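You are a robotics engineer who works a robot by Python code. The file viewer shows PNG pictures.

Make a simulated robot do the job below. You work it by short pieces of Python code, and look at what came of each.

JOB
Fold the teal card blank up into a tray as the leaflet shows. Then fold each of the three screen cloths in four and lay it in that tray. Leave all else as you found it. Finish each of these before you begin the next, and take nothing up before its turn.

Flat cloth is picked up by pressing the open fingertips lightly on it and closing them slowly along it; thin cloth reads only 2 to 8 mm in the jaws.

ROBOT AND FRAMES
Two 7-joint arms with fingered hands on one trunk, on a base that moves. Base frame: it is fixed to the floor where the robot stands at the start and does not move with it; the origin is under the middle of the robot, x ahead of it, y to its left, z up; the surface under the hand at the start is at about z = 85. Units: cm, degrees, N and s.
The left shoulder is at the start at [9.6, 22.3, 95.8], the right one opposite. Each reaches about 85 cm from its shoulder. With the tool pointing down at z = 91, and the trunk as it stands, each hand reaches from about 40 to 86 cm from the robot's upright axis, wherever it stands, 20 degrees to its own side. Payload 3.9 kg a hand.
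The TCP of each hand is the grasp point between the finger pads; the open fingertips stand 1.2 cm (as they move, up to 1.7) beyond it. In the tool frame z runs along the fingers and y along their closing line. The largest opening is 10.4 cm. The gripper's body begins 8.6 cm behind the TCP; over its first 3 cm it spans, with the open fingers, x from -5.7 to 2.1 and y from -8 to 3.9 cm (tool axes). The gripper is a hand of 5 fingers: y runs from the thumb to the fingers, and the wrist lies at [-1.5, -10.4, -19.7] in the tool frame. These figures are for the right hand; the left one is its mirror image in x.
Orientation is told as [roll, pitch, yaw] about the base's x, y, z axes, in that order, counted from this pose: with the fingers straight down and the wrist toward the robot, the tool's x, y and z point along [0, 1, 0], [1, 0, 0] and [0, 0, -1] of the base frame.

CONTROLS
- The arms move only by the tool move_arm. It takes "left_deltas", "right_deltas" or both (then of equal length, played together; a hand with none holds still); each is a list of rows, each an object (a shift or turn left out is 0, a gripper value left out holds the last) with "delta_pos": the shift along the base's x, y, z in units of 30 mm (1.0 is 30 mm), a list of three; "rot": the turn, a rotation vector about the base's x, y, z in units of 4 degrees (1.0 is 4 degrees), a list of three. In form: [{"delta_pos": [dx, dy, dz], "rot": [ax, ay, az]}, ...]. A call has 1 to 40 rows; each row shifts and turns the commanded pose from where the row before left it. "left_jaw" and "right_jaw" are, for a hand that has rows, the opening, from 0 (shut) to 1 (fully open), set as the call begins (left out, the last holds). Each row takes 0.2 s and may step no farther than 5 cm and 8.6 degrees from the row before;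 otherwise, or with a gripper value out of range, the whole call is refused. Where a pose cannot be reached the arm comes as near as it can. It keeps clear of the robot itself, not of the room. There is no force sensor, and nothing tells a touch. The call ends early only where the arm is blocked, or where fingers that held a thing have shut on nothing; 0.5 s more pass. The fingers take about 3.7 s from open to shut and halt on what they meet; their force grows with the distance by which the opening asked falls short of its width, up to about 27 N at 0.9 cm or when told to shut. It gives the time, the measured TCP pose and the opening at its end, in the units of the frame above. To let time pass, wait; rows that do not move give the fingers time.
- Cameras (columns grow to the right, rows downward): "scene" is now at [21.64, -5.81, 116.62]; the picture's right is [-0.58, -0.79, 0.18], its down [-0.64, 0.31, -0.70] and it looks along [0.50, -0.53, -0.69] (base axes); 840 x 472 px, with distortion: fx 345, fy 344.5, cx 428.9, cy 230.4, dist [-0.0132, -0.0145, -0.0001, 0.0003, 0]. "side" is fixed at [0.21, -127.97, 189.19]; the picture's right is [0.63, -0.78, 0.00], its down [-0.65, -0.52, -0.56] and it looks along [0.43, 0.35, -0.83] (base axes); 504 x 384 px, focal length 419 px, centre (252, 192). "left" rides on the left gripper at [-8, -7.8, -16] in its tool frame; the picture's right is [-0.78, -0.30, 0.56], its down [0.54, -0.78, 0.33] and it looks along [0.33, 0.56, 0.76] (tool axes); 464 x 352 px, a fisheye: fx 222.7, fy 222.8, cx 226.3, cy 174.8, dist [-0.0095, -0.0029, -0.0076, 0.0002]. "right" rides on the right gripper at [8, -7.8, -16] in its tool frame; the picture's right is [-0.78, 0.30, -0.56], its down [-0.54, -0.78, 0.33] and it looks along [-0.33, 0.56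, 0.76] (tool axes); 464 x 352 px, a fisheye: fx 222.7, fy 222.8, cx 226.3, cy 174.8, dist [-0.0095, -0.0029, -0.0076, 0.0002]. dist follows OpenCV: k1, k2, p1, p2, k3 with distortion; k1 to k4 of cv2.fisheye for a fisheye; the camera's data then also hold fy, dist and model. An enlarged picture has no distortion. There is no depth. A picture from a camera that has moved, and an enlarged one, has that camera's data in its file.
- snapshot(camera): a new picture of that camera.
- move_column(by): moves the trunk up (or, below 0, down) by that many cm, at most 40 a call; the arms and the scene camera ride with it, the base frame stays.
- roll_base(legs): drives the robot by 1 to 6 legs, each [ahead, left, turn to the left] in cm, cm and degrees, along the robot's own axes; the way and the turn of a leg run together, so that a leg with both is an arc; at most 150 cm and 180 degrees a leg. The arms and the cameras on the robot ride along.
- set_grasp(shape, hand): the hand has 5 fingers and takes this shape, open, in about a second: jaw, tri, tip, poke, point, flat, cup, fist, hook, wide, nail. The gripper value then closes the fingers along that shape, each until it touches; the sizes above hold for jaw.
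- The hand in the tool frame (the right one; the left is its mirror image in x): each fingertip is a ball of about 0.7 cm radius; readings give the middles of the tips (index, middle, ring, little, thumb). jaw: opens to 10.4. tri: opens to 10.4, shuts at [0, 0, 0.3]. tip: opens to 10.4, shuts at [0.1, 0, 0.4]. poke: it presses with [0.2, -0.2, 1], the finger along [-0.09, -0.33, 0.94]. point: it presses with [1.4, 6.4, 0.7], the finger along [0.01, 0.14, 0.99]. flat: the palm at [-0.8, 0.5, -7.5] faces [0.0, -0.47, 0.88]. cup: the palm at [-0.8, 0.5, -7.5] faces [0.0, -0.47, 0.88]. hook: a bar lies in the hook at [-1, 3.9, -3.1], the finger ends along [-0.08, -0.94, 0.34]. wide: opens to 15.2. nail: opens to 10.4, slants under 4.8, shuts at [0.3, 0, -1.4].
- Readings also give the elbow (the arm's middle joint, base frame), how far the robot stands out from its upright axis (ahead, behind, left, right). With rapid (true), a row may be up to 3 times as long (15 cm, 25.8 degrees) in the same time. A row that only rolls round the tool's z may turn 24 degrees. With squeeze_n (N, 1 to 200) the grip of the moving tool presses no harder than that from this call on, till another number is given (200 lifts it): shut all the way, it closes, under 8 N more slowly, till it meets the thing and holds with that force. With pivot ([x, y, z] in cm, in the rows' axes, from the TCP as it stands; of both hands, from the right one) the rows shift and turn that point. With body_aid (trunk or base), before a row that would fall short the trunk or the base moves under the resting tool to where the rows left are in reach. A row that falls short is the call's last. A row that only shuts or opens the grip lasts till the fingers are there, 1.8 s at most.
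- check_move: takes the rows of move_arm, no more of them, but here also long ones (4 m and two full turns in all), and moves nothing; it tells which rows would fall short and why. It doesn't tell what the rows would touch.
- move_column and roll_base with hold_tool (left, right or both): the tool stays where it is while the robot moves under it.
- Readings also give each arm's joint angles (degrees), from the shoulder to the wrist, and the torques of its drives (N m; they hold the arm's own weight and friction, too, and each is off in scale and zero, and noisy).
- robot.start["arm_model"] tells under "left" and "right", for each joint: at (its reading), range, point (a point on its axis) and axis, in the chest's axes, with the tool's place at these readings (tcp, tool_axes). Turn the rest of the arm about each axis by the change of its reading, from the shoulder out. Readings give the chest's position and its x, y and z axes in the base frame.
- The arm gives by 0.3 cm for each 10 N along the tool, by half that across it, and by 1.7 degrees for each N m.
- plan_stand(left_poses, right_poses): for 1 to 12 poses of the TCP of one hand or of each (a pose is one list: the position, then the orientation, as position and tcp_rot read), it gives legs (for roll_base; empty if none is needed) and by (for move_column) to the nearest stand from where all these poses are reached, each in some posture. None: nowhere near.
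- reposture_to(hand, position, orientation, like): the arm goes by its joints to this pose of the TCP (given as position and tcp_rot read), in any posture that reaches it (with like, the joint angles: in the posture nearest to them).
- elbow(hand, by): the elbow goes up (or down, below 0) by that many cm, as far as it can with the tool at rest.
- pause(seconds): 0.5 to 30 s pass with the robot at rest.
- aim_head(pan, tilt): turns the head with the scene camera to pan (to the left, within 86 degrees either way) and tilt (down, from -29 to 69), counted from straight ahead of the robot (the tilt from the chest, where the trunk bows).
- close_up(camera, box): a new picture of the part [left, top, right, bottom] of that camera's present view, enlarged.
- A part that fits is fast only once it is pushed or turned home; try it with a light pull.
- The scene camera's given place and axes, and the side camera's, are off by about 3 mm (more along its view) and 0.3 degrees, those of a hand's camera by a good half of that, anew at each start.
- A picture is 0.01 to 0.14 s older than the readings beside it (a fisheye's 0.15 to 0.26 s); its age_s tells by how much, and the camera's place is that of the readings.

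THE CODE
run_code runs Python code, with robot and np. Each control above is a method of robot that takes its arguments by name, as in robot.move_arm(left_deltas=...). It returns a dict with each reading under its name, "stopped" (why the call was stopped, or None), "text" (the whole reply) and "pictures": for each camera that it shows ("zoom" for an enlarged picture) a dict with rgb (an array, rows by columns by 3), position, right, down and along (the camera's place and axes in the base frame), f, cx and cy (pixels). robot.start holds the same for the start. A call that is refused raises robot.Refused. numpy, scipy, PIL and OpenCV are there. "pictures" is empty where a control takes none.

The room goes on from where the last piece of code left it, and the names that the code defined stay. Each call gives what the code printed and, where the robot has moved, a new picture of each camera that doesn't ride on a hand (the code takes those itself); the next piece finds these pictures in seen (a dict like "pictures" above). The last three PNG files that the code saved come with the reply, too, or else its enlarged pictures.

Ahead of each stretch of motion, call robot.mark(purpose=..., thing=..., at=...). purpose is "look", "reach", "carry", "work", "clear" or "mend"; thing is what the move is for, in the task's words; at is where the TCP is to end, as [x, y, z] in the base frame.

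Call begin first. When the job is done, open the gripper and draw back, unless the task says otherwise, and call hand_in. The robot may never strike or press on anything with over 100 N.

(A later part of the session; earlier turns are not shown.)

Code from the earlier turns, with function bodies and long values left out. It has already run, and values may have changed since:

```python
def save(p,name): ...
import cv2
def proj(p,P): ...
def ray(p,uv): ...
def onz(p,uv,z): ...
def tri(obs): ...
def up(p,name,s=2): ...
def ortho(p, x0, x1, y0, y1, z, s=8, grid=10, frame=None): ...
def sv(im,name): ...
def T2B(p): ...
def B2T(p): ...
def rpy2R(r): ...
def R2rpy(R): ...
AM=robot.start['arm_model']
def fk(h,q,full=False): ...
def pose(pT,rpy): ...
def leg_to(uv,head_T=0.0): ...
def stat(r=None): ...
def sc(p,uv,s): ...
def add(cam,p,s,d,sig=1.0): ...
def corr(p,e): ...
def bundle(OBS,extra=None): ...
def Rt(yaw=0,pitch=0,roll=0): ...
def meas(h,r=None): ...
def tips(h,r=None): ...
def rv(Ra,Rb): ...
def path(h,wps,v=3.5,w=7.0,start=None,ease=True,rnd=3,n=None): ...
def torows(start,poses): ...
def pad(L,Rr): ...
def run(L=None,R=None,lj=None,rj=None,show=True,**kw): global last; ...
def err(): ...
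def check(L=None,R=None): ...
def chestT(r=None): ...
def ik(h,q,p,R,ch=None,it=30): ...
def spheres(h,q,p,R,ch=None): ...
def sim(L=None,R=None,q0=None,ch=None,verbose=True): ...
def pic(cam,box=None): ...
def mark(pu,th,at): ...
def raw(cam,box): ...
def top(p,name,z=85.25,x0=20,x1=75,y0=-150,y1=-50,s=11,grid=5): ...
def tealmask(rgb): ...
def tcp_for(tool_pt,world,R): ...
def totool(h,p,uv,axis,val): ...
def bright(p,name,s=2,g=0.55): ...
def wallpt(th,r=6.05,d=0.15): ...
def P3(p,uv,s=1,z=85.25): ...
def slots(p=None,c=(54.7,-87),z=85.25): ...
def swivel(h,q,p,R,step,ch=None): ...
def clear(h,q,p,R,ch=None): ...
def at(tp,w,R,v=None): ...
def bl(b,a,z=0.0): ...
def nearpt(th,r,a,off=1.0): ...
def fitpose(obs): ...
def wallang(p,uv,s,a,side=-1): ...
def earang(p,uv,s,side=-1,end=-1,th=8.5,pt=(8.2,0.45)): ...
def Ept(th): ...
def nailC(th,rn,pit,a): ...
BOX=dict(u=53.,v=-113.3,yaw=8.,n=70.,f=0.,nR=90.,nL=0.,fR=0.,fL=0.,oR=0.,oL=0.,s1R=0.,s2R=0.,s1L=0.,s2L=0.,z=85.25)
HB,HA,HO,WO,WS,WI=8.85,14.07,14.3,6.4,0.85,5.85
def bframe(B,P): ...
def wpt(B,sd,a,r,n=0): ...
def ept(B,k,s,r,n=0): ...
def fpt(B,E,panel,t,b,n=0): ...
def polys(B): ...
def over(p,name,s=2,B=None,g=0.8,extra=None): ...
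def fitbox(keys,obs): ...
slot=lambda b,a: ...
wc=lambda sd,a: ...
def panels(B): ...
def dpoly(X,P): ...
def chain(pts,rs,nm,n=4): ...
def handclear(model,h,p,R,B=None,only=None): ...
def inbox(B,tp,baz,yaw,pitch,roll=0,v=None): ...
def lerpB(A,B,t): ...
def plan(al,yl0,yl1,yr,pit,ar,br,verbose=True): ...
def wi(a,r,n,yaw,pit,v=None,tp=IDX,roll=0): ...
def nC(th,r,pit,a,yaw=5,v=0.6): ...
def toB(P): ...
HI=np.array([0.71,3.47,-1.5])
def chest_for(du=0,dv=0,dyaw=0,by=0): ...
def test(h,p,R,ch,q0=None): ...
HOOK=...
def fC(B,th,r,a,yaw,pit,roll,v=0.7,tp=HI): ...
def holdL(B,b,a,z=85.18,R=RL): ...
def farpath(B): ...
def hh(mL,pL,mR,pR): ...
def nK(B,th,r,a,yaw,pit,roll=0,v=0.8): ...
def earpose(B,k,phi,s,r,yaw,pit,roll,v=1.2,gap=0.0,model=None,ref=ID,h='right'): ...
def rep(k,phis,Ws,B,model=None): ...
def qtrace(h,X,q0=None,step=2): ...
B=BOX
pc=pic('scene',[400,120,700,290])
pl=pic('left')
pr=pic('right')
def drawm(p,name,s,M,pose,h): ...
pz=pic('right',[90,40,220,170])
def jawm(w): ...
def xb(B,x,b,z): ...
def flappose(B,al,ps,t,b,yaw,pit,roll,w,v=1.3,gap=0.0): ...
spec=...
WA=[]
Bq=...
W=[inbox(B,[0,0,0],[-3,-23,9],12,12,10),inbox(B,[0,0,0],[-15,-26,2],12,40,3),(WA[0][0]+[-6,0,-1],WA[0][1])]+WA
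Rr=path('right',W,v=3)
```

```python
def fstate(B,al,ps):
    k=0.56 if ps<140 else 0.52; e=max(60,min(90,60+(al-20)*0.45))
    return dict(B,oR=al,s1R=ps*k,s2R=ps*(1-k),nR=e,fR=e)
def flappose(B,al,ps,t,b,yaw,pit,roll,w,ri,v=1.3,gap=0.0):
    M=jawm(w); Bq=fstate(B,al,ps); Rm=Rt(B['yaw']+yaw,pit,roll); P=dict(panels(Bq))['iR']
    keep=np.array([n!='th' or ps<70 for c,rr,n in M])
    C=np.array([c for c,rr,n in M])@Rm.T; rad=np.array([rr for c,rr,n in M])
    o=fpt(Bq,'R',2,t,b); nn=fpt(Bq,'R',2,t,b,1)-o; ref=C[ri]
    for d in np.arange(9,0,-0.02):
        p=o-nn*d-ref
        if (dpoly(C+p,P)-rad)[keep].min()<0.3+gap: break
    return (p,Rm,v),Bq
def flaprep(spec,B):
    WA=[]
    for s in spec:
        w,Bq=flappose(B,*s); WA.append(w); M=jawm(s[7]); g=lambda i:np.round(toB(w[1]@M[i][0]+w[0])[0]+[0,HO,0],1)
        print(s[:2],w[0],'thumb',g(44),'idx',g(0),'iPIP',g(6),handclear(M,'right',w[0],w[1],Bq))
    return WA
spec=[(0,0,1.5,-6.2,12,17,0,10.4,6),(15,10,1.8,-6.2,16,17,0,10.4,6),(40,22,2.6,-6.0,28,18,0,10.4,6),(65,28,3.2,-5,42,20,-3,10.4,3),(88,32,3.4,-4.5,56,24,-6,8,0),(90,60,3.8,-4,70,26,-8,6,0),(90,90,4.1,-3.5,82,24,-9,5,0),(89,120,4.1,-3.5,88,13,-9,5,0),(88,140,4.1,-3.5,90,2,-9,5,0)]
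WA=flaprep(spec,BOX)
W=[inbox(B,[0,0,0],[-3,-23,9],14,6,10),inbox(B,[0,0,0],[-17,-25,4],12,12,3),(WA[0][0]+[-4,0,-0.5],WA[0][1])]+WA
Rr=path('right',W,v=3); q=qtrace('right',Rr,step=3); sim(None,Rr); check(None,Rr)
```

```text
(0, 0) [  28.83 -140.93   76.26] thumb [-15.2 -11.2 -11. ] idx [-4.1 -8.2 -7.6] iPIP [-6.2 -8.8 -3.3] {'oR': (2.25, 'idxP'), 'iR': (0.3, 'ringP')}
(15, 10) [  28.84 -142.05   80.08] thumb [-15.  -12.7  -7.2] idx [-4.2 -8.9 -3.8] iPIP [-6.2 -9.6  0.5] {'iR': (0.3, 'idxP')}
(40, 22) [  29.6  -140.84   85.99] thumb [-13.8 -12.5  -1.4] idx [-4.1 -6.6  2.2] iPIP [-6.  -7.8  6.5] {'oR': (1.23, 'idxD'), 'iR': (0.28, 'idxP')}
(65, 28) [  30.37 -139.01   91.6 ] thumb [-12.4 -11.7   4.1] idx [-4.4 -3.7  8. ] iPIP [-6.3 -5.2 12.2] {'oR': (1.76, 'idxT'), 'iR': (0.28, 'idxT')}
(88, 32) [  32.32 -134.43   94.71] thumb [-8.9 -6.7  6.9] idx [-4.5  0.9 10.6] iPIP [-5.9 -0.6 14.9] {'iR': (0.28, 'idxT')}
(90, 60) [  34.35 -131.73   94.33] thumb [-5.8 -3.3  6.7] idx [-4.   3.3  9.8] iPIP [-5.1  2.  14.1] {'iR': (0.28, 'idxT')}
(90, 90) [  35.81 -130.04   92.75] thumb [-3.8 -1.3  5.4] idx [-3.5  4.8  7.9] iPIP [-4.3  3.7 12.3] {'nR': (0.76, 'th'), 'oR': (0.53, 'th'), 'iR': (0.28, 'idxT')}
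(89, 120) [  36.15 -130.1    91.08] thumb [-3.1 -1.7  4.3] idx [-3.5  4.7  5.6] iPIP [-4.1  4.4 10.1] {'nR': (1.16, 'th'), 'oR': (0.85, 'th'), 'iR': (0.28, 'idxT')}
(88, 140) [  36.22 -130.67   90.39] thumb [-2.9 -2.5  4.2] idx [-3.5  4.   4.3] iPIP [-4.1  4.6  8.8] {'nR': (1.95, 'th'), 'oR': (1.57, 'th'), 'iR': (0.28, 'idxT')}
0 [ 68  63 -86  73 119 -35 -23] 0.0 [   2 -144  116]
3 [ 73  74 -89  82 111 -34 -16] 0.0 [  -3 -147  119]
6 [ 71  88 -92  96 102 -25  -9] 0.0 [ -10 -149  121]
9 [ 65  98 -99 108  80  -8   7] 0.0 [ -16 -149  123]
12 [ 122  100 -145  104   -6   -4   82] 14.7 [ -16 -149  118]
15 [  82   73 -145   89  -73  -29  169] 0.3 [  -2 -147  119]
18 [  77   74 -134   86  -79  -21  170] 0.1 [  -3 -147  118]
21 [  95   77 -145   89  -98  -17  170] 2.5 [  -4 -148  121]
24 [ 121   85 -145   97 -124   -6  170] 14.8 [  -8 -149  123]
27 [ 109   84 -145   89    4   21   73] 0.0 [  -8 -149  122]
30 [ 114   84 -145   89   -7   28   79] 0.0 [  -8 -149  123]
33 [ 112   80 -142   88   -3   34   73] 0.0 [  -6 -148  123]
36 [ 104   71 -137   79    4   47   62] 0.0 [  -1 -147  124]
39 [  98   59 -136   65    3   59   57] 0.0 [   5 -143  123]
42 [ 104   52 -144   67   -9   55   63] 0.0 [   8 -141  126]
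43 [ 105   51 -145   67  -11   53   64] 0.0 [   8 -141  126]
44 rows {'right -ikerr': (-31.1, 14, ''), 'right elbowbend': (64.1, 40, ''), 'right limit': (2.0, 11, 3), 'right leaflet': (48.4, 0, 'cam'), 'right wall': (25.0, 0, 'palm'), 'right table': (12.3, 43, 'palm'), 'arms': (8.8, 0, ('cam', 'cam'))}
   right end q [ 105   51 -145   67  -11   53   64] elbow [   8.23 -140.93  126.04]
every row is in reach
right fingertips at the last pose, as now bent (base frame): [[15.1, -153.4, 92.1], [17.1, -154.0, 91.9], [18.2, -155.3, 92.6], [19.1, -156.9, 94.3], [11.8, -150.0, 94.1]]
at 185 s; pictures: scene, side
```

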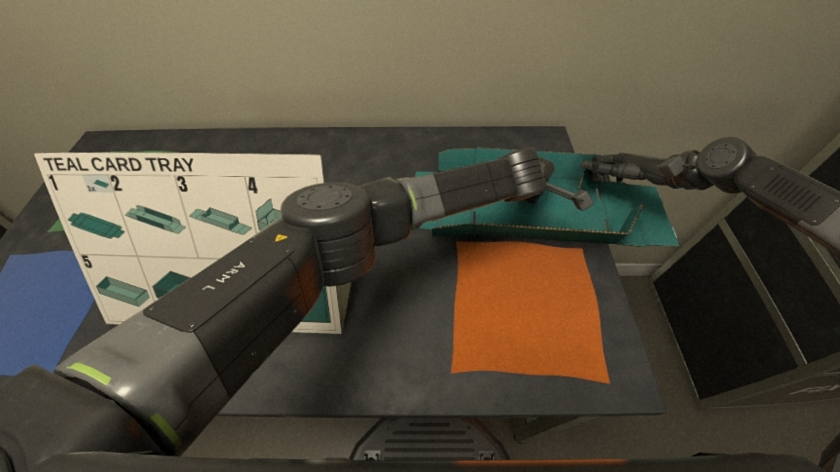

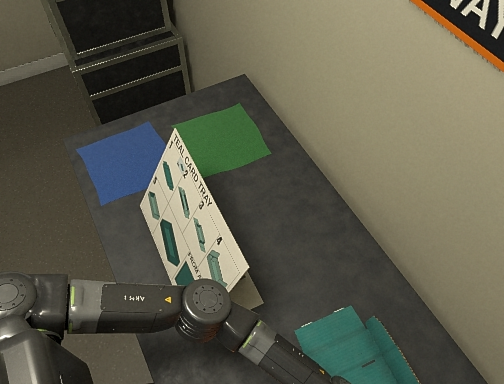

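```python
def swivel(h,q,p,R,dz):
    q=np.array(q,float); cp,C=chestT(); ez=lambda q:spheres(h,q,p,R)[8][0][2]; z0=ez(q); rng=np.array(AM[h]['range'])
    for _ in range(400):
        P,Rr_,pt,ax=fk(h,q,True); J=np.vstack([np.cross(ax,P-pt).T/20,ax.T]); nv=np.linalg.svd(J)[2][-1]
        if (ez(q+nv*0.5)-ez(q))*dz<0: nv=-nv
        q2=ik(h,q+nv*1.0,p,R)[0]
        if (ez(q2)-ez(q))*np.sign(dz)<1e-3: break
        q=q2
        if abs(ez(q)-z0)>=abs(dz): break
    return q
R1=path('right',[inbox(B,[0,0,0],[-3,-23,9],14,6,10)],v=3)
q1=qtrace('right',R1,step=10)
for dz in (-10,-16):
    q2=swivel('right',q1,*R1[-1],dz); print('dz',dz)
    R2=path('right',W[1:],v=3,start=R1[-1]); qtrace('right',R2,q0=q2,step=3)
```

```text
0 [ 68  63 -86  73 119 -35 -23] 0.0 [   3 -144  116]
6 [ 75  79 -89  85 108 -34 -13] 0.0 [  -5 -148  120]
dz -10
0 [ 18  68 -13  87  84 -52  -9] 0.0 [  -7 -146  110]
3 [-33  76  20 102  85 -32  -5] 0.0 [ -15 -148  115]
6 [-42  62  26 107  74 -29  -9] 0.0 [ -21 -146  110]
9 [-26  60   2  95  73 -15 -17] 0.0 [ -18 -144  106]
12 [-14  57  -7  87  76 -15 -23] 0.0 [ -15 -143  104]
15 [-12  61  -7  87  86 -18 -30] 0.0 [ -15 -145  106]
18 [-13  63  -1  88  98 -26 -43] 0.0 [ -14 -145  107]
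21 [-11  64   3  89 105 -35 -51] 0.0 [ -14 -146  108]
24 [ -8  65   5  89 110 -43 -58] 0.0 [ -13 -146  109]
27 [ -1  65   3  89 112 -50 -64] 0.0 [ -11 -146  108]
30 [  9  62  -3  86 114 -58 -70] 0.0 [  -9 -145  107]
33 [ 26  54 -12  73 114 -73 -83] 0.0 [  -3 -143  105]
36 [ 40  49 -23  64 104 -84 -90] 0.0 [   2 -141  106]
39 [ 44  49 -30  67  94 -85 -87] 0.0 [   4 -140  107]
dz -16
0 [ 16  53   6  87  70 -68 -14] 0.0 [  -6 -142  104]
3 [-11  51  24 102  69 -61 -14] 0.0 [ -15 -142  102]
6 [-24  41  31 107  67 -53 -22] 0.0 [ -21 -138  100]
9 [-18  35  22  95  67 -41 -36] 0.0 [ -20 -136   97]
12 [-11  35  17  87  67 -39 -39] 0.0 [ -16 -135   96]
15 [ -9  38  17  87  70 -42 -40] 0.0 [ -15 -137   97]
18 [ -8  42  18  88  77 -48 -44] 0.0 [ -15 -139   98]
21 [ -5  46  19  89  84 -55 -49] 0.0 [ -13 -140  100]
24 [ -2  49  18  89  90 -61 -54] 0.0 [ -12 -141  101]
27 [  3  50  16  89  94 -66 -60] 0.0 [ -10 -142  102]
30 [ 11  49  11  86  98 -71 -66] 0.0 [  -7 -141  102]
33 [ 25  46   1  73 102 -82 -80] 0.0 [  -2 -140  102]
36 [ 37  44 -11  64  95 -90 -89] 0.0 [   3 -138  104]
39 [ 41  44 -19  67  85 -91 -87] 0.0 [   4 -139  105]
at 185 s; pictures: none, as the robot has not moved
```

```python
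B=BOX
w=earpose(dict(B,f=73),'fR',155,6,3.9,22,4,19,0.6); print(handclear(HOOK,'right',w[0],w[1],dict(B,f=72,fR=150)))
R0r=path('right',[w]); q1=qtrace('right',R0r,step=10)
q2=swivel('right',q1,*R0r[-1],-11)
W1=[earpose(B,'fR',120,6,4.0,21,3,19,1.6),earpose(B,'fR',85,6.3,4.4,19,3,17,2.0),inbox(B,HI,[3,-20.5,7.0],17,5,13,2.5),inbox(B,[0,0,0],[-6,-24.5,10],14,8,8,3)]
R1=path('right',W1,start=R0r[-1]); q3=qtrace('right',R1,q0=q2,step=3)
R2=path('right',W[1:],v=3,start=R1[-1]); qtrace('right',R2,q0=q3,step=3)
for i,(p,R) in enumerate(R1): print(i,handclear(HOOK,'right',p,R,dict(B,fR=65)))
print(handclear(jawm(10.4),'right',*R1[-1],dict(B,fR=65)))
```

```text
{'f': (1.4, 'ring2.0'), 'fR': (0.03, 'mid1.7')}
0 [ 68  61 -86  71 120 -36 -24] 0.0 [   3 -144  115]
3 [ 68  60 -86  71 119 -35 -23] 0.0 [   4 -144  115]
0 [ 36  47 -24  71  81 -60 -17] 0.0 [   2 -140  104]
3 [ 34  51 -22  71  83 -61 -18] 0.0 [   0 -141  105]
6 [ 29  57 -18  74  84 -58 -19] 0.0 [  -3 -143  107]
9 [ 10  71  -8  90  88 -49 -11] 0.0 [  -9 -147  112]
10 [  6  74  -5  92  89 -47 -10] 0.0 [ -10 -148  113]
0 [  0  75  -2  94  89 -44  -9] 0.0 [ -11 -148  114]
3 [-37  66  29 107  79 -38  -8] 0.0 [ -19 -147  111]
6 [-36  59  20 104  72 -28 -13] 0.0 [ -21 -145  108]
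9 [-21  55   2  91  75 -18 -24] 0.0 [ -18 -143  104]
12 [-12  54  -3  86  76 -20 -26] 0.0 [ -15 -143  103]
15 [-13  58  -1  88  87 -24 -34] 0.0 [ -15 -144  105]
18 [-12  61   3  89  97 -31 -45] 0.0 [ -15 -145  106]
21 [-10  62   6  89 103 -40 -52] 0.0 [ -14 -145  107]
24 [ -6  63   7  89 108 -47 -59] 0.0 [ -13 -146  108]
27 [  2  62   3  88 110 -54 -65] 0.0 [ -11 -145  107]
30 [ 14  58  -4  83 112 -64 -73] 0.0 [  -7 -144  106]
33 [ 31  51 -14  69 111 -79 -86] 0.0 [  -1 -141  105]
36 [ 42  49 -26  65  98 -85 -89] 0.0 [   3 -140  107]
38 [ 44  49 -29  67  93 -85 -87] 0.0 [   4 -140  107]
0 {'f': (1.39, 'ring2.0'), 'fR': (-0.78, 'lit1.0')}
1 {'f': (1.81, 'ring2.0'), 'fR': (-0.15, 'lit1.0')}
2 {'fR': (-0.82, 'ring1.7')}
3 {'fR': (-0.44, 'mid1.7')}
4 {'fR': (-0.11, 'idx1.3')}
5 {'fR': (0.27, 'idx0.0')}
6 {'fR': (2.09, 'idx0.7')}
7 {}
8 {}
9 {}
10 {}
{}
at 185 s; pictures: none, as the robot has not moved
```

```python
mark('work','teal card blank',R0r[-1][0])
run(None,R0r,show=False)
mark('reach','teal card blank',WA[0][0]+[-6.5,0,0])
last=robot.elbow(hand='right',by=-12); print(last['text'][:300]); err()
W1=[earpose(B,'fR',120,6,4.0,21,3,19,1.6),earpose(B,'fR',85,6.3,4.4,19,3,17,2.0),inbox(B,HI,[3,-20.5,6.5],17,5,13,2.5),inbox(B,[0,0,0],[-8,-25.5,7],14,8,8,3.5),inbox(B,[0,0,0],[-17,-25.5,2],12,13,3,3.5),(WA[0][0]+[-6,0,-0.8],WA[0][1],3.5)]
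R1=path('right',W1); qtrace('right',R1,step=3); sim(None,R1); check(None,R1)
for i,(p,R) in enumerate(R1):
    if i>4: print(i,handclear(HOOK,'right',p,R,dict(B,fR=65)))
print(handclear(jawm(10.4),'right',*R1[-1],dict(B,fR=65)))
```

```text
time: 188.8
left_position: [25.22, -145.63, 86.3]
left_tcp_rot: [0.3, -9.4, -53.4]
left_width: 0.0
left_shape: jaw
left_fingertips: [[-0.59, -0.27, 0.18], [1.17, 0.27, 0.34], [2.75, 0.35, 0.01], [4.29, 0.63, -1.22], [0.34, 0.07, -0.11]]
left_joint angles: [68.1, -16.5, -90.0, 44.2, 35.5, -43.1, 50.1
t 188.8 chest [-16.98 -94.04 122.28]
  left [  41.79 -116.25   86.3 ] err [-0.15 -0.12  1.2 ] [ 0.05 -0.49 -0.29] w 0.0 elb [ 15.64 -82.68 110.4 ] q [ 68 -16 -90  44  36 -43  50] tq [ 9.43 -0.13  0.88  0.56]
  right [  41.05 -128.97   88.31] err [ 0.05 -0.01  0.17] [ 0.22 -0.04 -0.2 ] w 3.98 elb [   2.12 -138.76  103.8 ] q [ 35  45 -21  71  78 -62 -17] tq [13.92  8.04  4.71  4.22]
0 [ 35  45 -21  70  79 -62 -18] 0.0 [   2 -139  104]
3 [ 33  49 -19  71  81 -63 -19] 0.0 [   0 -141  105]
6 [ 25  57 -13  76  82 -58 -19] 0.0 [  -4 -143  106]
9 [-16  70  11  96  87 -41 -13] 0.0 [ -14 -147  111]
12 [-37  57  24 105  76 -32 -17] 0.0 [ -22 -144  108]
15 [-27  51   8  94  78 -20 -30] 0.0 [ -21 -142  103]
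16 [-26  50   7  92  80 -18 -33] 0.0 [ -20 -141  103]
17 rows {'right -ikerr': (-0.0, 16, ''), 'right elbowbend': (70.3, 4, ''), 'right limit': (29.5, 12, 1), 'right leaflet': (47.5, 0, 'cam'), 'right wall': (24.1, 0, 'palm'), 'right table': (18.0, 0, 'upper'), 'arms': (8.0, 0, ('cam', 'cam'))}
   right end q [-26  50   7  92  80 -18 -33] elbow [ -20.46 -141.44  102.8 ]
every row is in reach
right fingertips at the last pose, as now bent (base frame): [[1.0, -160.9, 78.1], [1.0, -162.8, 77.8], [-0.2, -164.4, 78.0], [-2.0, -165.7, 79.1], [2.8, -157.1, 81.1]]
5 {'fR': (0.63, 'idx0.3')}
6 {'fR': (2.37, 'idx1.0')}
7 {}
8 {}
9 {}
10 {}
11 {}
12 {}
13 {'iR': (2.28, 'mid1.3')}
14 {'iR': (1.75, 'mid2.0')}
15 {}
16 {}
{}
at 189 s; pictures: scene, side
```

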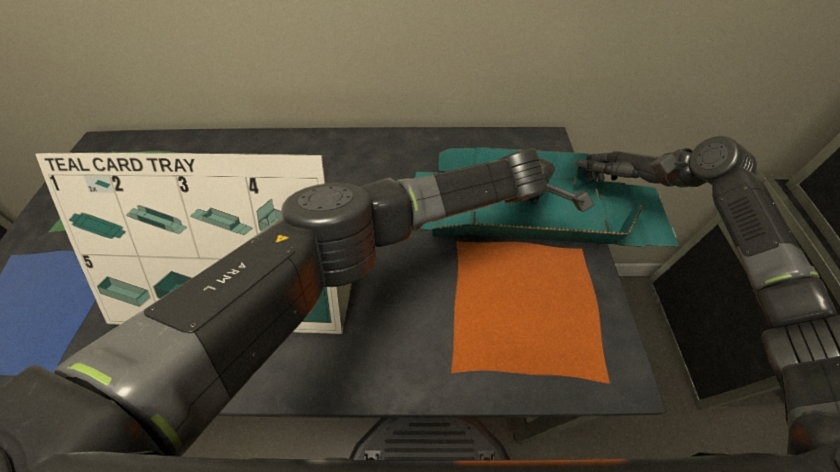

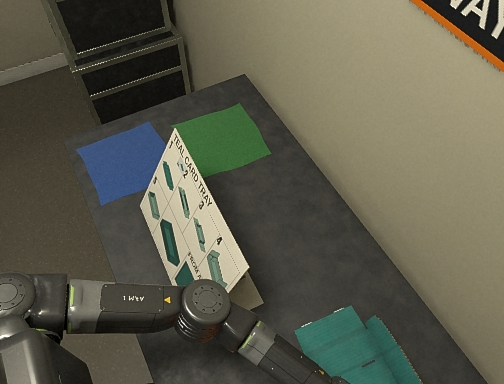

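```python
run(None,R1,show=False)
last=robot.set_grasp(shape='jaw',hand='right'); err()
Bq=dict(BOX,fR=68,f=73)
ps=pic('scene'); pc=pic('scene',[480,120,780,290]); over(pc,'a.png',1.3,B=Bq); pl=pic('left'); over(pl,'c.png',2.2,B=Bq); pr=pic('right'); over(pr,'b.png',2.2,B=Bq)
```

```text
t 194.2 chest [-17.06 -94.11 122.32]
  left [  41.81 -116.33   86.33] err [-0.14 -0.2   1.23] [-0.13 -0.62 -0.41] w 0.2 elb [ 15.54 -82.72 110.5 ] q [ 68 -16 -90  44  36 -43  50] tq [ 8.76 -0.37  0.61  0.61]
  right [  22.9  -141.04   75.58] err [ 0.07 -0.11  0.12] [-0.06 -0.31 -0.04] w 9.66 elb [ -20.81 -140.04  101.3 ] q [-25  46  10  92  77 -22 -34] tq [2.49 9.93 5.26 4.55]
at 194 s; pictures: scene, side, a.png, c.png, b.png
```

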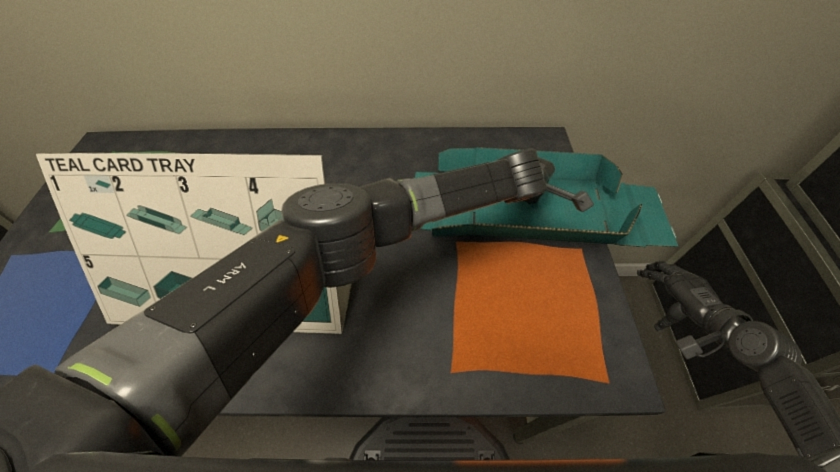

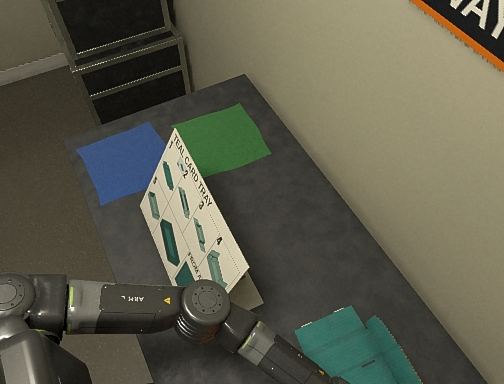

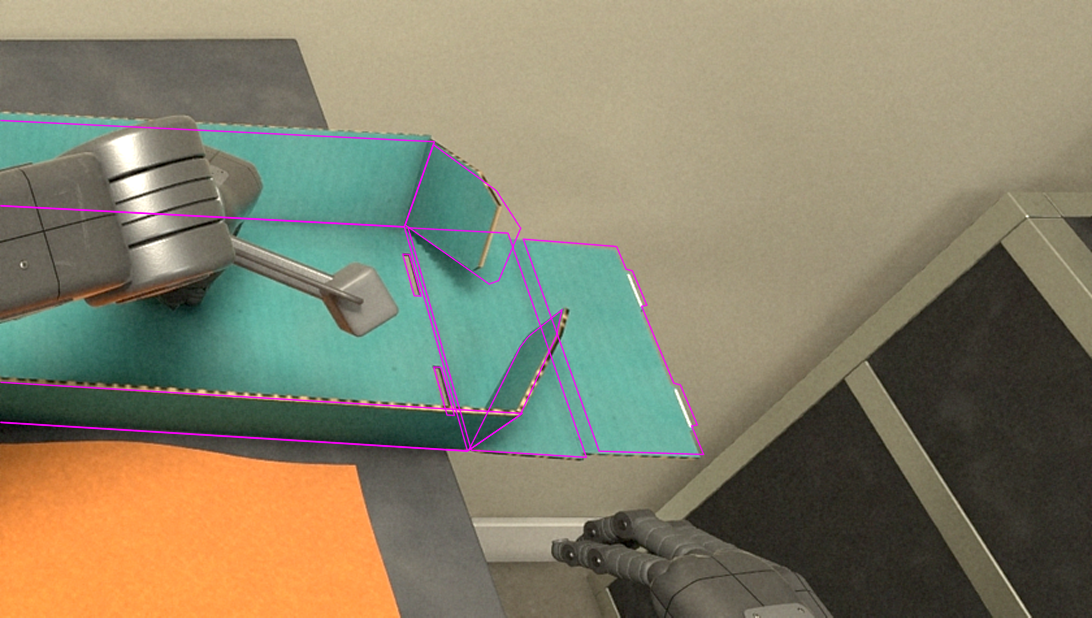

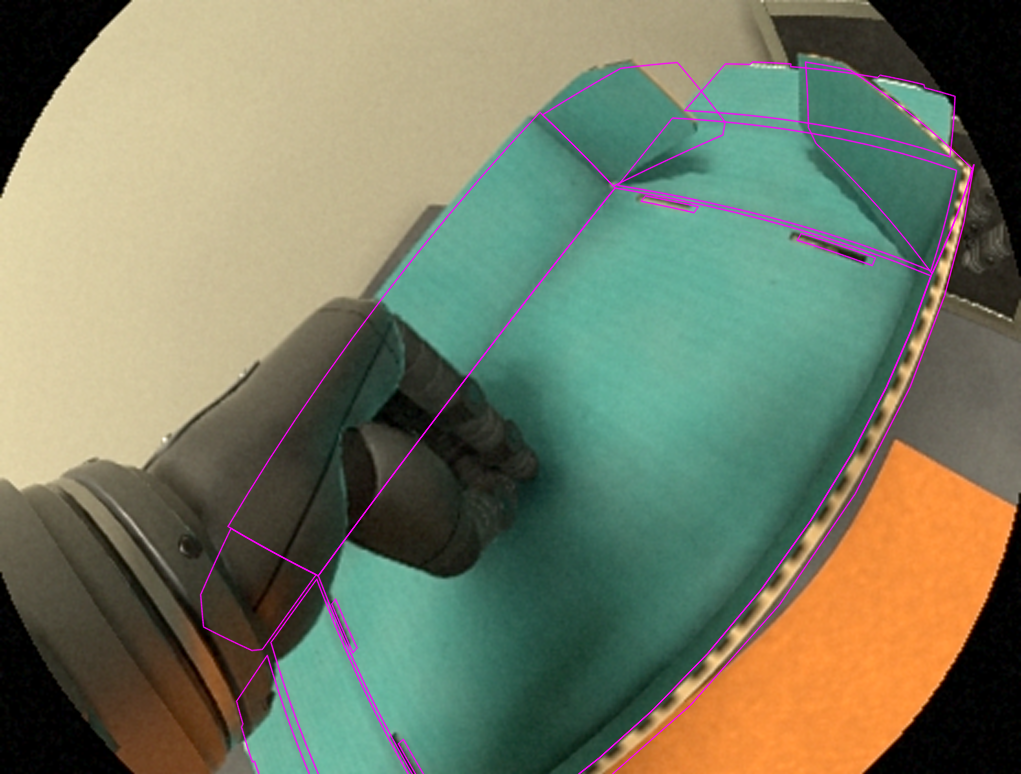

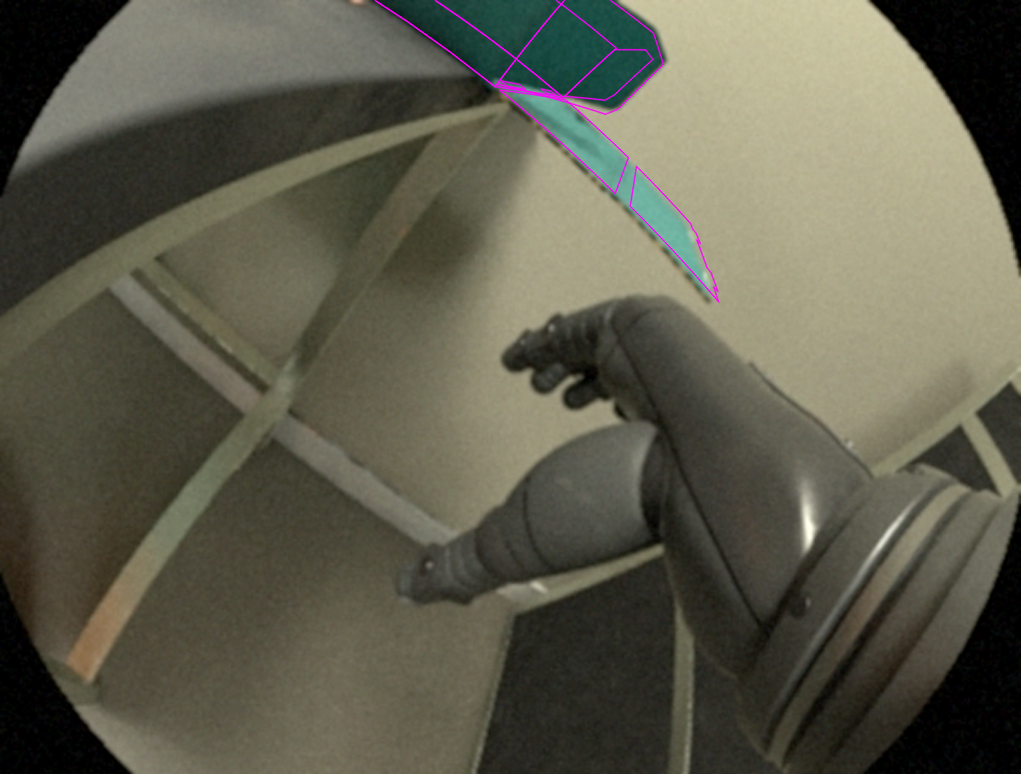

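```python
BOX['fR']=68
pz=pic('scene',[580,145,650,205]); bright(pz,'a.png',1.3,0.7)
fitbox(['fR','f'],[(lambda B:ept(B,'fR',8.18,4.28,-0.15),pc,(500,207),1.3),(lambda B:ept(B,'fR',8.18,4.28,-0.15),pl,(633,61),2.2),(lambda B:ept(B,'fR',8.18,0.7,-0.15),pc,(480,267),1.3),(lambda B:ept(B,'fR',8.18,0.7,-0.15),pl,(697,127),2.2),(wc('f',-1),pc,(430,137),1.3),(wc('f',-1),pl,(535,115),2.2)])
for a,b in (((500,207),(633,61)),((480,267),(697,127)),((430,137),(535,115))):
    X,r=tri([sc(pc,a,1.3),sc(pl,b,2.2)]); print(toB(B2T(X)),r)
pz2=pic('scene',[620,240,760,350]); drawm(pz2,'b.png',1.3,jawm(10.4)[:-3],meas('right'),'right'); drawm(pr,'c.png',2.2,jawm(10.4)[:-3],meas('right'),'right'); print(last['right_fingertips'])
```

```text
{'fR': 81.1, 'f': 64.7} res [0.17 0.28 0.16 0.24 0.14 0.17]
[[  3.48 -15.54   7.45]] [np.float64(0.1615239855620121), np.float64(0.1615239855620372)]
[[  2.56 -16.06   3.26]] [np.float64(0.08070053490638794), np.float64(0.08070053490637806)]
[[ 11.23 -14.05   5.58]] [np.float64(0.014504016685053045), np.float64(0.014504016685016432)]
[[0.65, 5.79, 0.33], [-1.07, 5.8, 0.27], [-2.66, 5.78, -0.03], [-4.39, 5.7, -1.94], [0.58, -5.4, 0.33]]
at 194 s; pictures: a.png, b.png, c.png
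```

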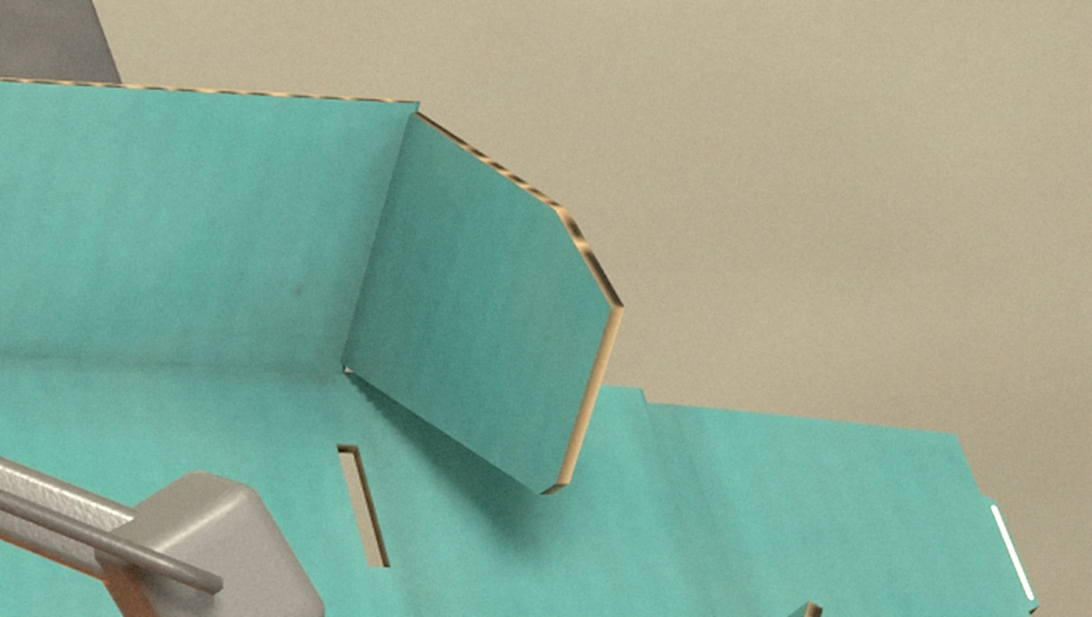

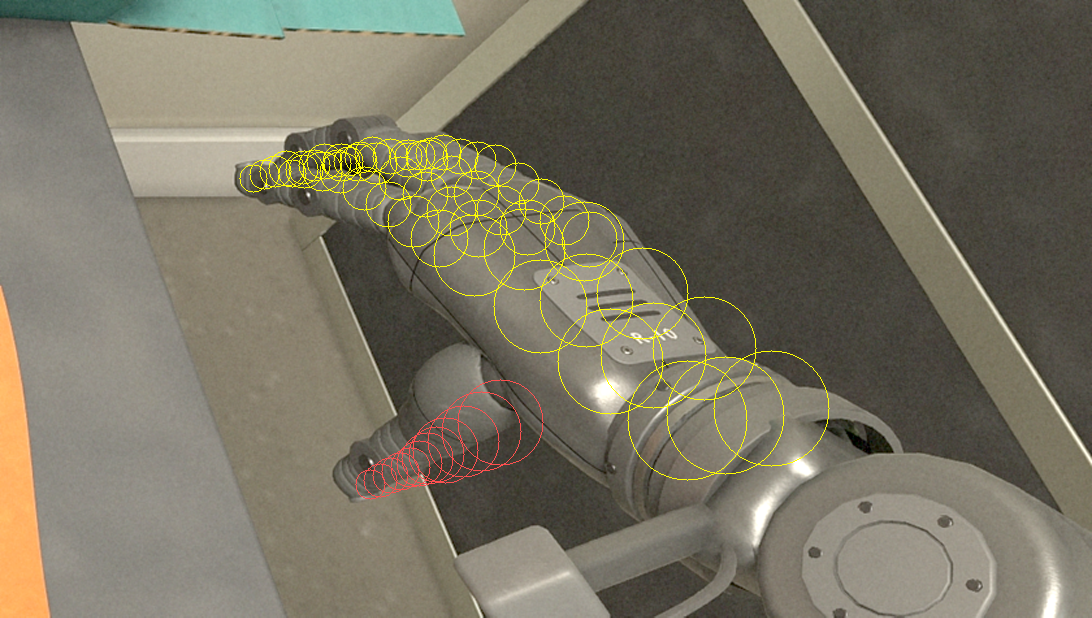

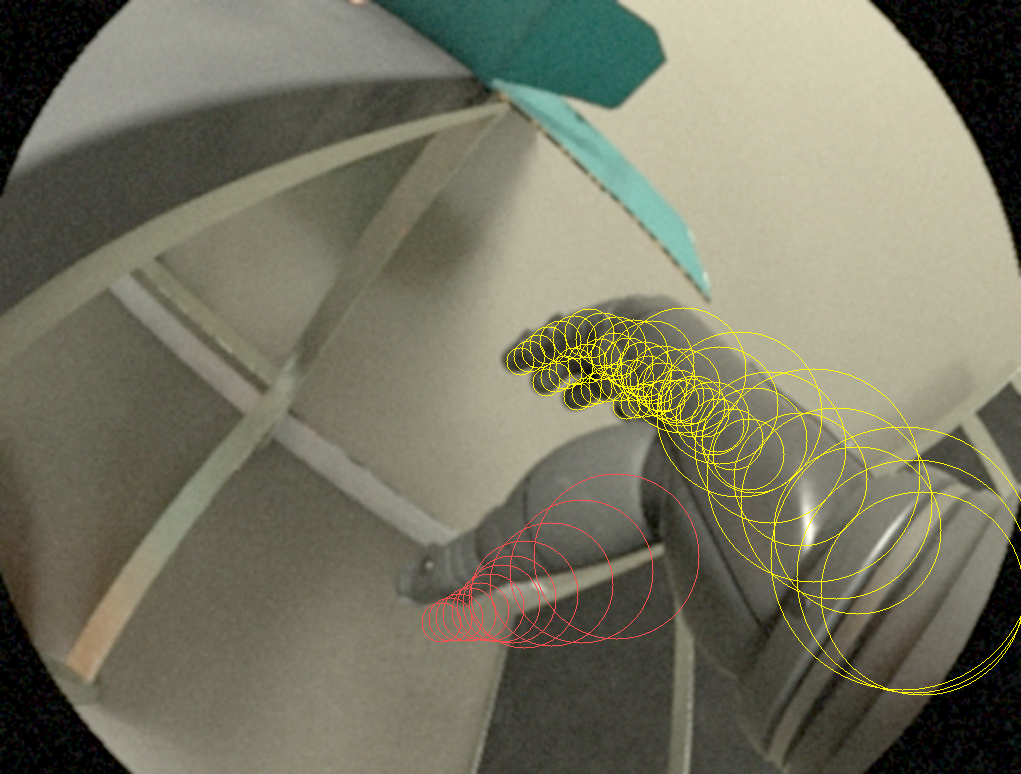

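```python
BOX.update(f=67,fR=80); B=BOX
spec=[(-4,0,1.5,-6.2,12,17,0,10.4,6),(15,10,1.8,-6.2,16,17,0,10.4,6),(38,20,2.5,-6.0,27,18,0,10.4,6),(63,27,3.0,-5,41,22,-3,8.5,3),(87,32,3.2,-4.3,56,27,-6,6,0),(90,60,3.6,-3.7,71,29,-8,4.8,0),(90,88,3.9,-3.2,83,27,-9,4.8,0)]
WA=flaprep(spec,B)
RA=path('right',[WA[0][:2]+(1.8,),WA[1][:2]+(1.3,),WA[2][:2]+(1.6,)],rnd=2)
RB=path('right',[w[:2]+(1.4,) for w in WA[3:-1]]+[WA[-1][:2]+(0.8,)],start=RA[-1],w=4)
print(len(RA),len(RB)); qtrace('right',RA+RB,step=4); sim(None,RA+RB); check(None,RA+RB)
```

```text
(-4, 0) [  28.85 -140.65   75.36] thumb [-15.2 -10.9 -11.9] idx [-4.1 -7.9 -8.5] iPIP [-6.2 -8.5 -4.2] {'oR': (2.26, 'idxP'), 'iR': (0.3, 'ringP')}
(15, 10) [  28.84 -142.05   80.08] thumb [-15.  -12.7  -7.2] idx [-4.2 -8.9 -3.8] iPIP [-6.2 -9.6  0.5] {'iR': (0.3, 'idxP')}
(38, 20) [  29.55 -141.02   85.54] thumb [-13.9 -12.6  -1.8] idx [-4.1 -6.9  1.8] iPIP [-6. -8.  6.] {'oR': (1.36, 'idxD'), 'iR': (0.28, 'idxP')}
(63, 27) [  30.81 -138.75   91.65] thumb [-11.2 -10.6   4. ] idx [-4.5 -4.1  7.6] iPIP [-6.1 -5.3 11.9] {'oR': (1.54, 'idxT'), 'iR': (0.3, 'idxT')}
(87, 32) [  33.04 -134.01   94.89] thumb [-7.6 -5.3  7.2] idx [-4.3  0.6 10.5] iPIP [-5.6 -0.6 14.8] {'iR': (0.28, 'idxT')}
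(90, 60) [  34.92 -131.43   94.34] thumb [-5.  -2.4  6.8] idx [-3.7  3.1  9.7] iPIP [-4.7  1.9 14. ] {'nR': (1.86, 'th'), 'oR': (1.67, 'th'), 'iR': (0.28, 'idxT')}
(90, 88) [  36.17 -130.2    92.77] thumb [-3.3 -1.2  5.4] idx [-3.2  4.5  8.1] iPIP [-4.   3.3 12.4] {'nR': (0.7, 'th'), 'oR': (0.47, 'th'), 'iR': (0.28, 'idxT')}
12 18
0 [-23  46   9  91  77 -23 -34] 0.0 [ -20 -140  101]
4 [-11  47   3  85  75 -27 -33] 0.0 [ -15 -140  100]
8 [-12  53   7  88  86 -34 -40] 0.0 [ -15 -142  103]
12 [-10  56   9  88  94 -42 -48] 0.0 [ -14 -144  104]
16 [ -5  57  11  89 101 -50 -57] 0.0 [ -13 -144  105]
20 [  5  56   6  87 107 -59 -66] 0.0 [ -10 -143  104]
24 [ 19  52  -2  76 111 -72 -78] 0.0 [  -5 -142  104]
28 [ 34  46 -12  61 109 -86 -91] 0.0 [   1 -140  104]
29 [ 36  46 -13  59 108 -87 -92] 0.0 [   2 -139  105]
30 rows {'right -ikerr': (-0.0, 29, ''), 'right elbowbend': (59.2, 29, ''), 'right limit': (28.1, 29, 6), 'right leaflet': (49.6, 29, 'upper'), 'right wall': (29.4, 29, 'palm'), 'arms': (11.6, 29, ('cam', 'palm')), 'right table': (17.9, 26, 'upper')}
   right end q [ 36  46 -13  59 108 -87 -92] elbow [   1.89 -139.29  104.51]
every row is in reach
right fingertips at the last pose, as now bent (base frame): [[17.2, -151.7, 95.2], [18.6, -152.6, 95.4], [19.6, -153.9, 95.9], [20.2, -155.4, 97.9], [11.6, -160.3, 90.0]]
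at 194 s; pictures: scene, side
```

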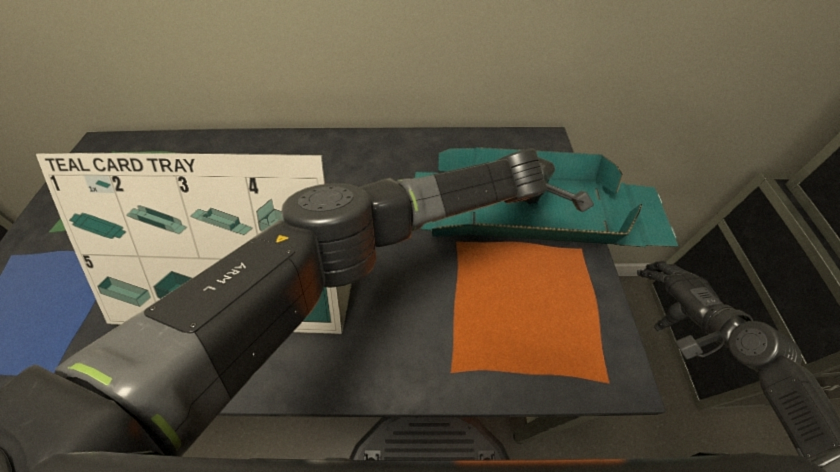

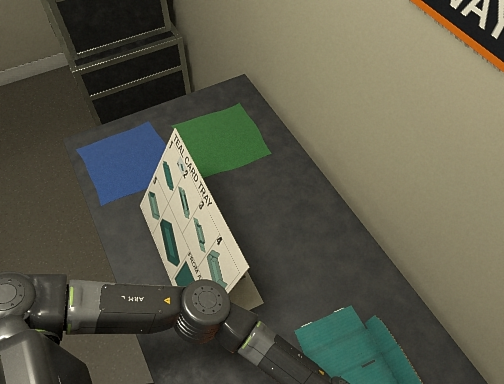

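```python
mark('work','teal card blank',RB[-1][0])
run(None,RA,rj=1.0)
Bq=dict(fstate(BOX,38,20),fR=80)
pc=pic('scene',[480,120,780,290]); over(pc,'a.png',1.3,B=Bq); pl=pic('left'); over(pl,'c.png',2.2,B=Bq); pr=pic('right'); over(pr,'b.png',2.2,B=Bq); print(last['right_fingertips'])
```

```text
t 197.2 chest [-17.02 -94.15 122.33]
  left [  41.85 -116.32   86.35] err [-0.1  -0.19  1.25] [-0.13 -0.62 -0.31] w 0.32 elb [ 15.6  -82.59 110.5 ] q [ 68 -16 -90  44  36 -43  50] tq [ 8.12 -0.11  0.33  1.18]
  right [  29.67 -141.16   85.76] err [ 0.12 -0.13  0.22] [ 0.03 -0.31 -0.14] w 10.13 elb [ -14.34 -143.48  104.2 ] q [-10  56  10  89  93 -41 -47] tq [ 6.33 12.18  6.21  4.21]
[[0.65, 5.79, 0.33], [-1.03, 5.89, 0.41], [-2.77, 5.88, -0.06], [-4.3, 5.7, -1.88], [0.1, -5.96, 0.22]]
at 197 s; pictures: scene, side, a.png, c.png, b.png
```

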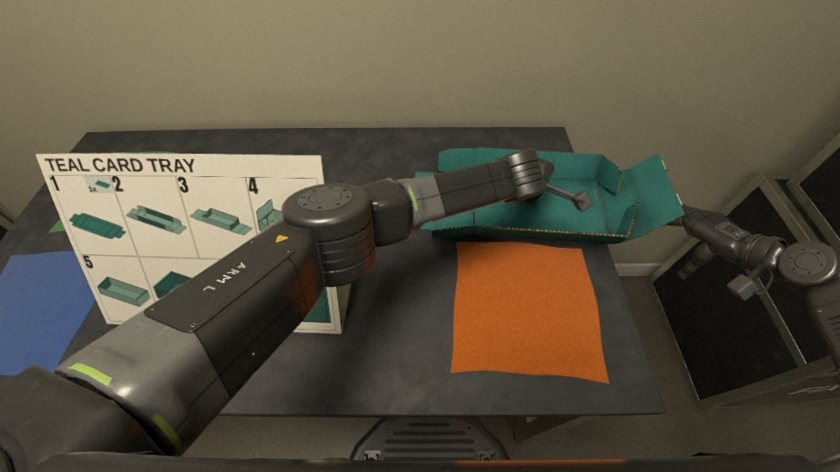

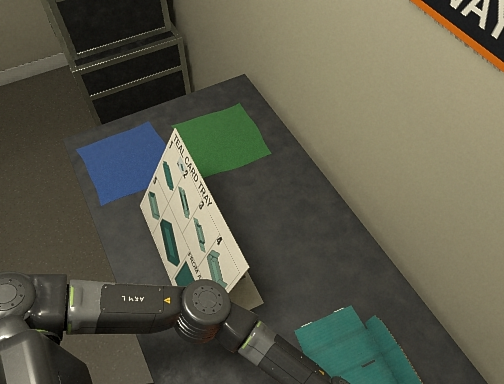

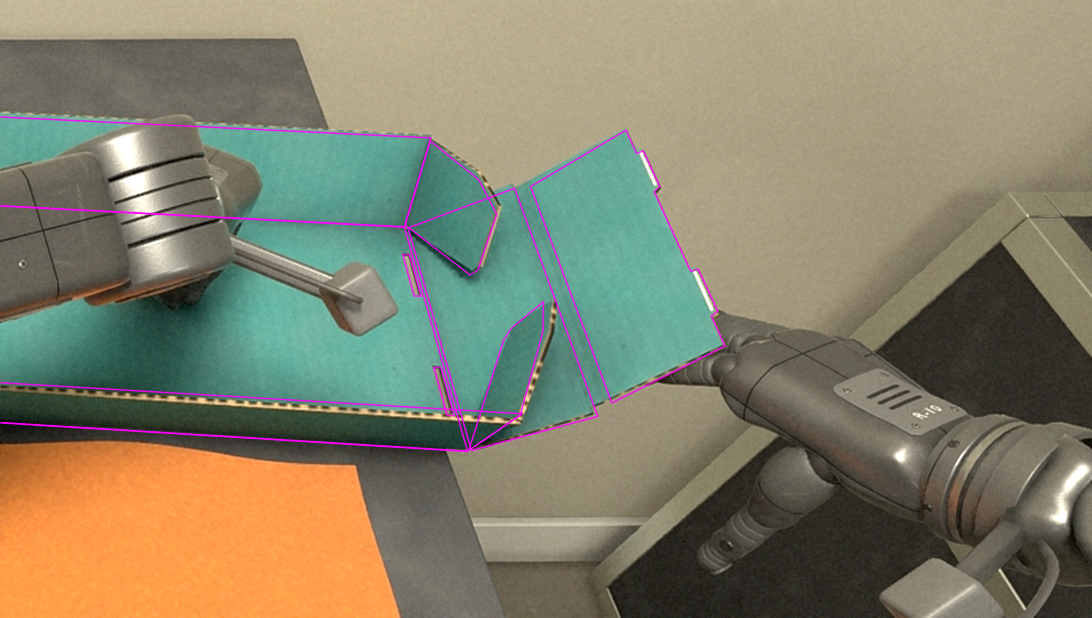

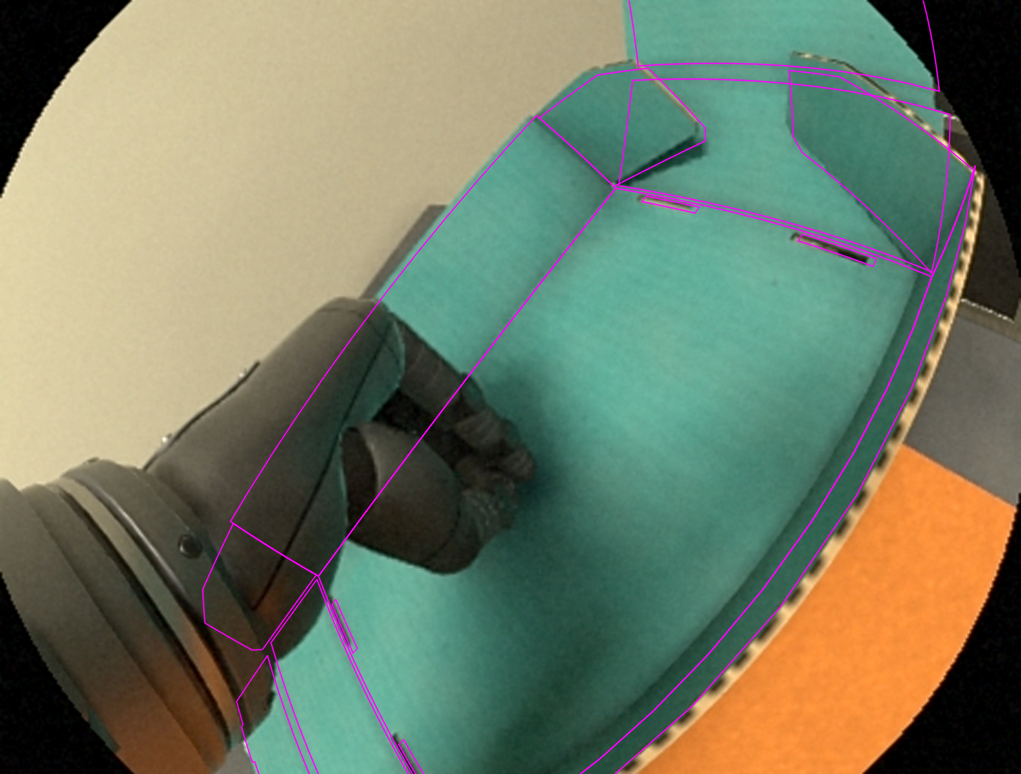

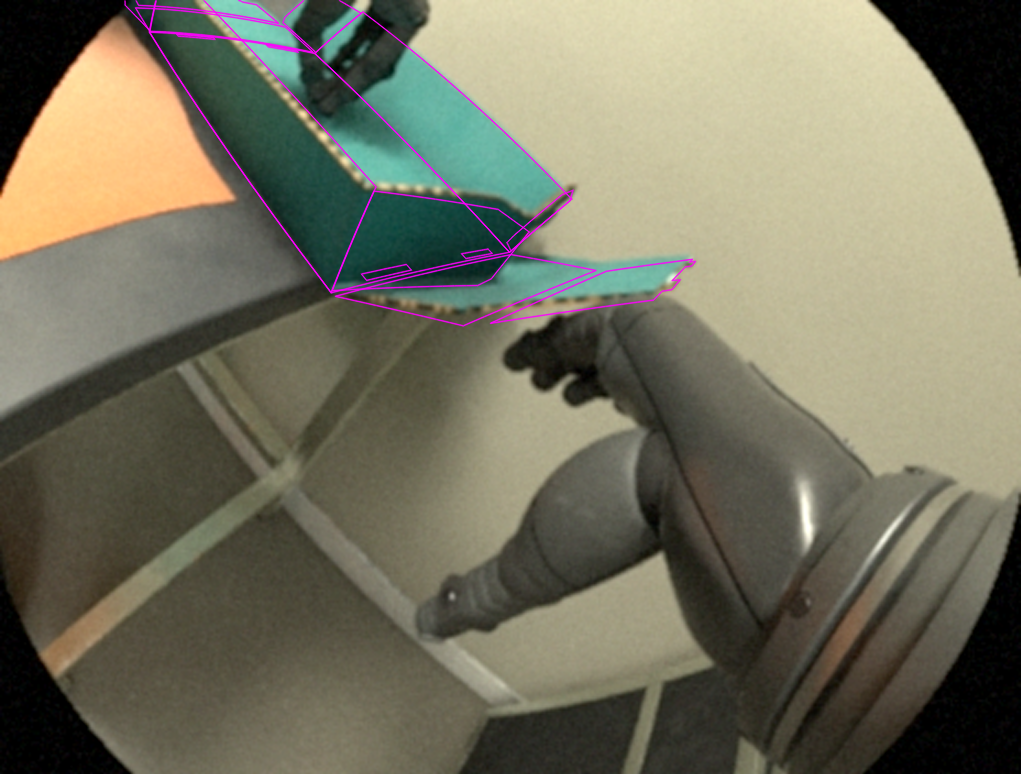

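```python
RB=path('right',[w[:2]+(1.4,) for w in WA[3:-1]],w=4)
run(None,RB,rj=4.8/10.4)
Bq=fstate(BOX,90,60)
pc=pic('scene',[480,90,780,260]); over(pc,'a.png',1.3,B=Bq); pl=pic('left'); over(pl,'c.png',2.2,B=Bq); pr=pic('right'); over(pr,'b.png',2.2,B=Bq); print(last['right_fingertips']); print(toB(tips('right'))+[0,HO,0])
```

```text
t 200.7 chest [-17.02 -94.15 122.33]
  left [  41.81 -116.32   86.33] err [-0.13 -0.19  1.23] [-0.17 -0.48 -0.22] w 0.0 elb [ 15.6  -82.59 110.4 ] q [ 68 -16 -90  44  35 -43  50] tq [9.21 0.15 0.01 1.2 ]
  right [  34.95 -131.56   94.59] err [ 0.03 -0.13  0.25] [ 0.06 -0.12 -0.16] w 4.76 elb [  -2.86 -141.1   103.4 ] q [ 23  50  -3  74 110 -76 -81] tq [11.02  8.18  4.18  4.59]
[[0.58, 3.11, 0.37], [-1.11, 3.1, 0.36], [-2.79, 3.21, -0.04], [-4.15, 3.4, -1.26], [0.04, -3.18, 0.34]]
[[-3.79  2.76 10.46]
 [-2.25  2.09 10.67]
 [-0.8   1.36 11.28]
 [ 0.14  0.49 12.59]
 [-5.1  -2.66  7.49]]
at 201 s; pictures: scene, side, a.png, c.png, b.png
```

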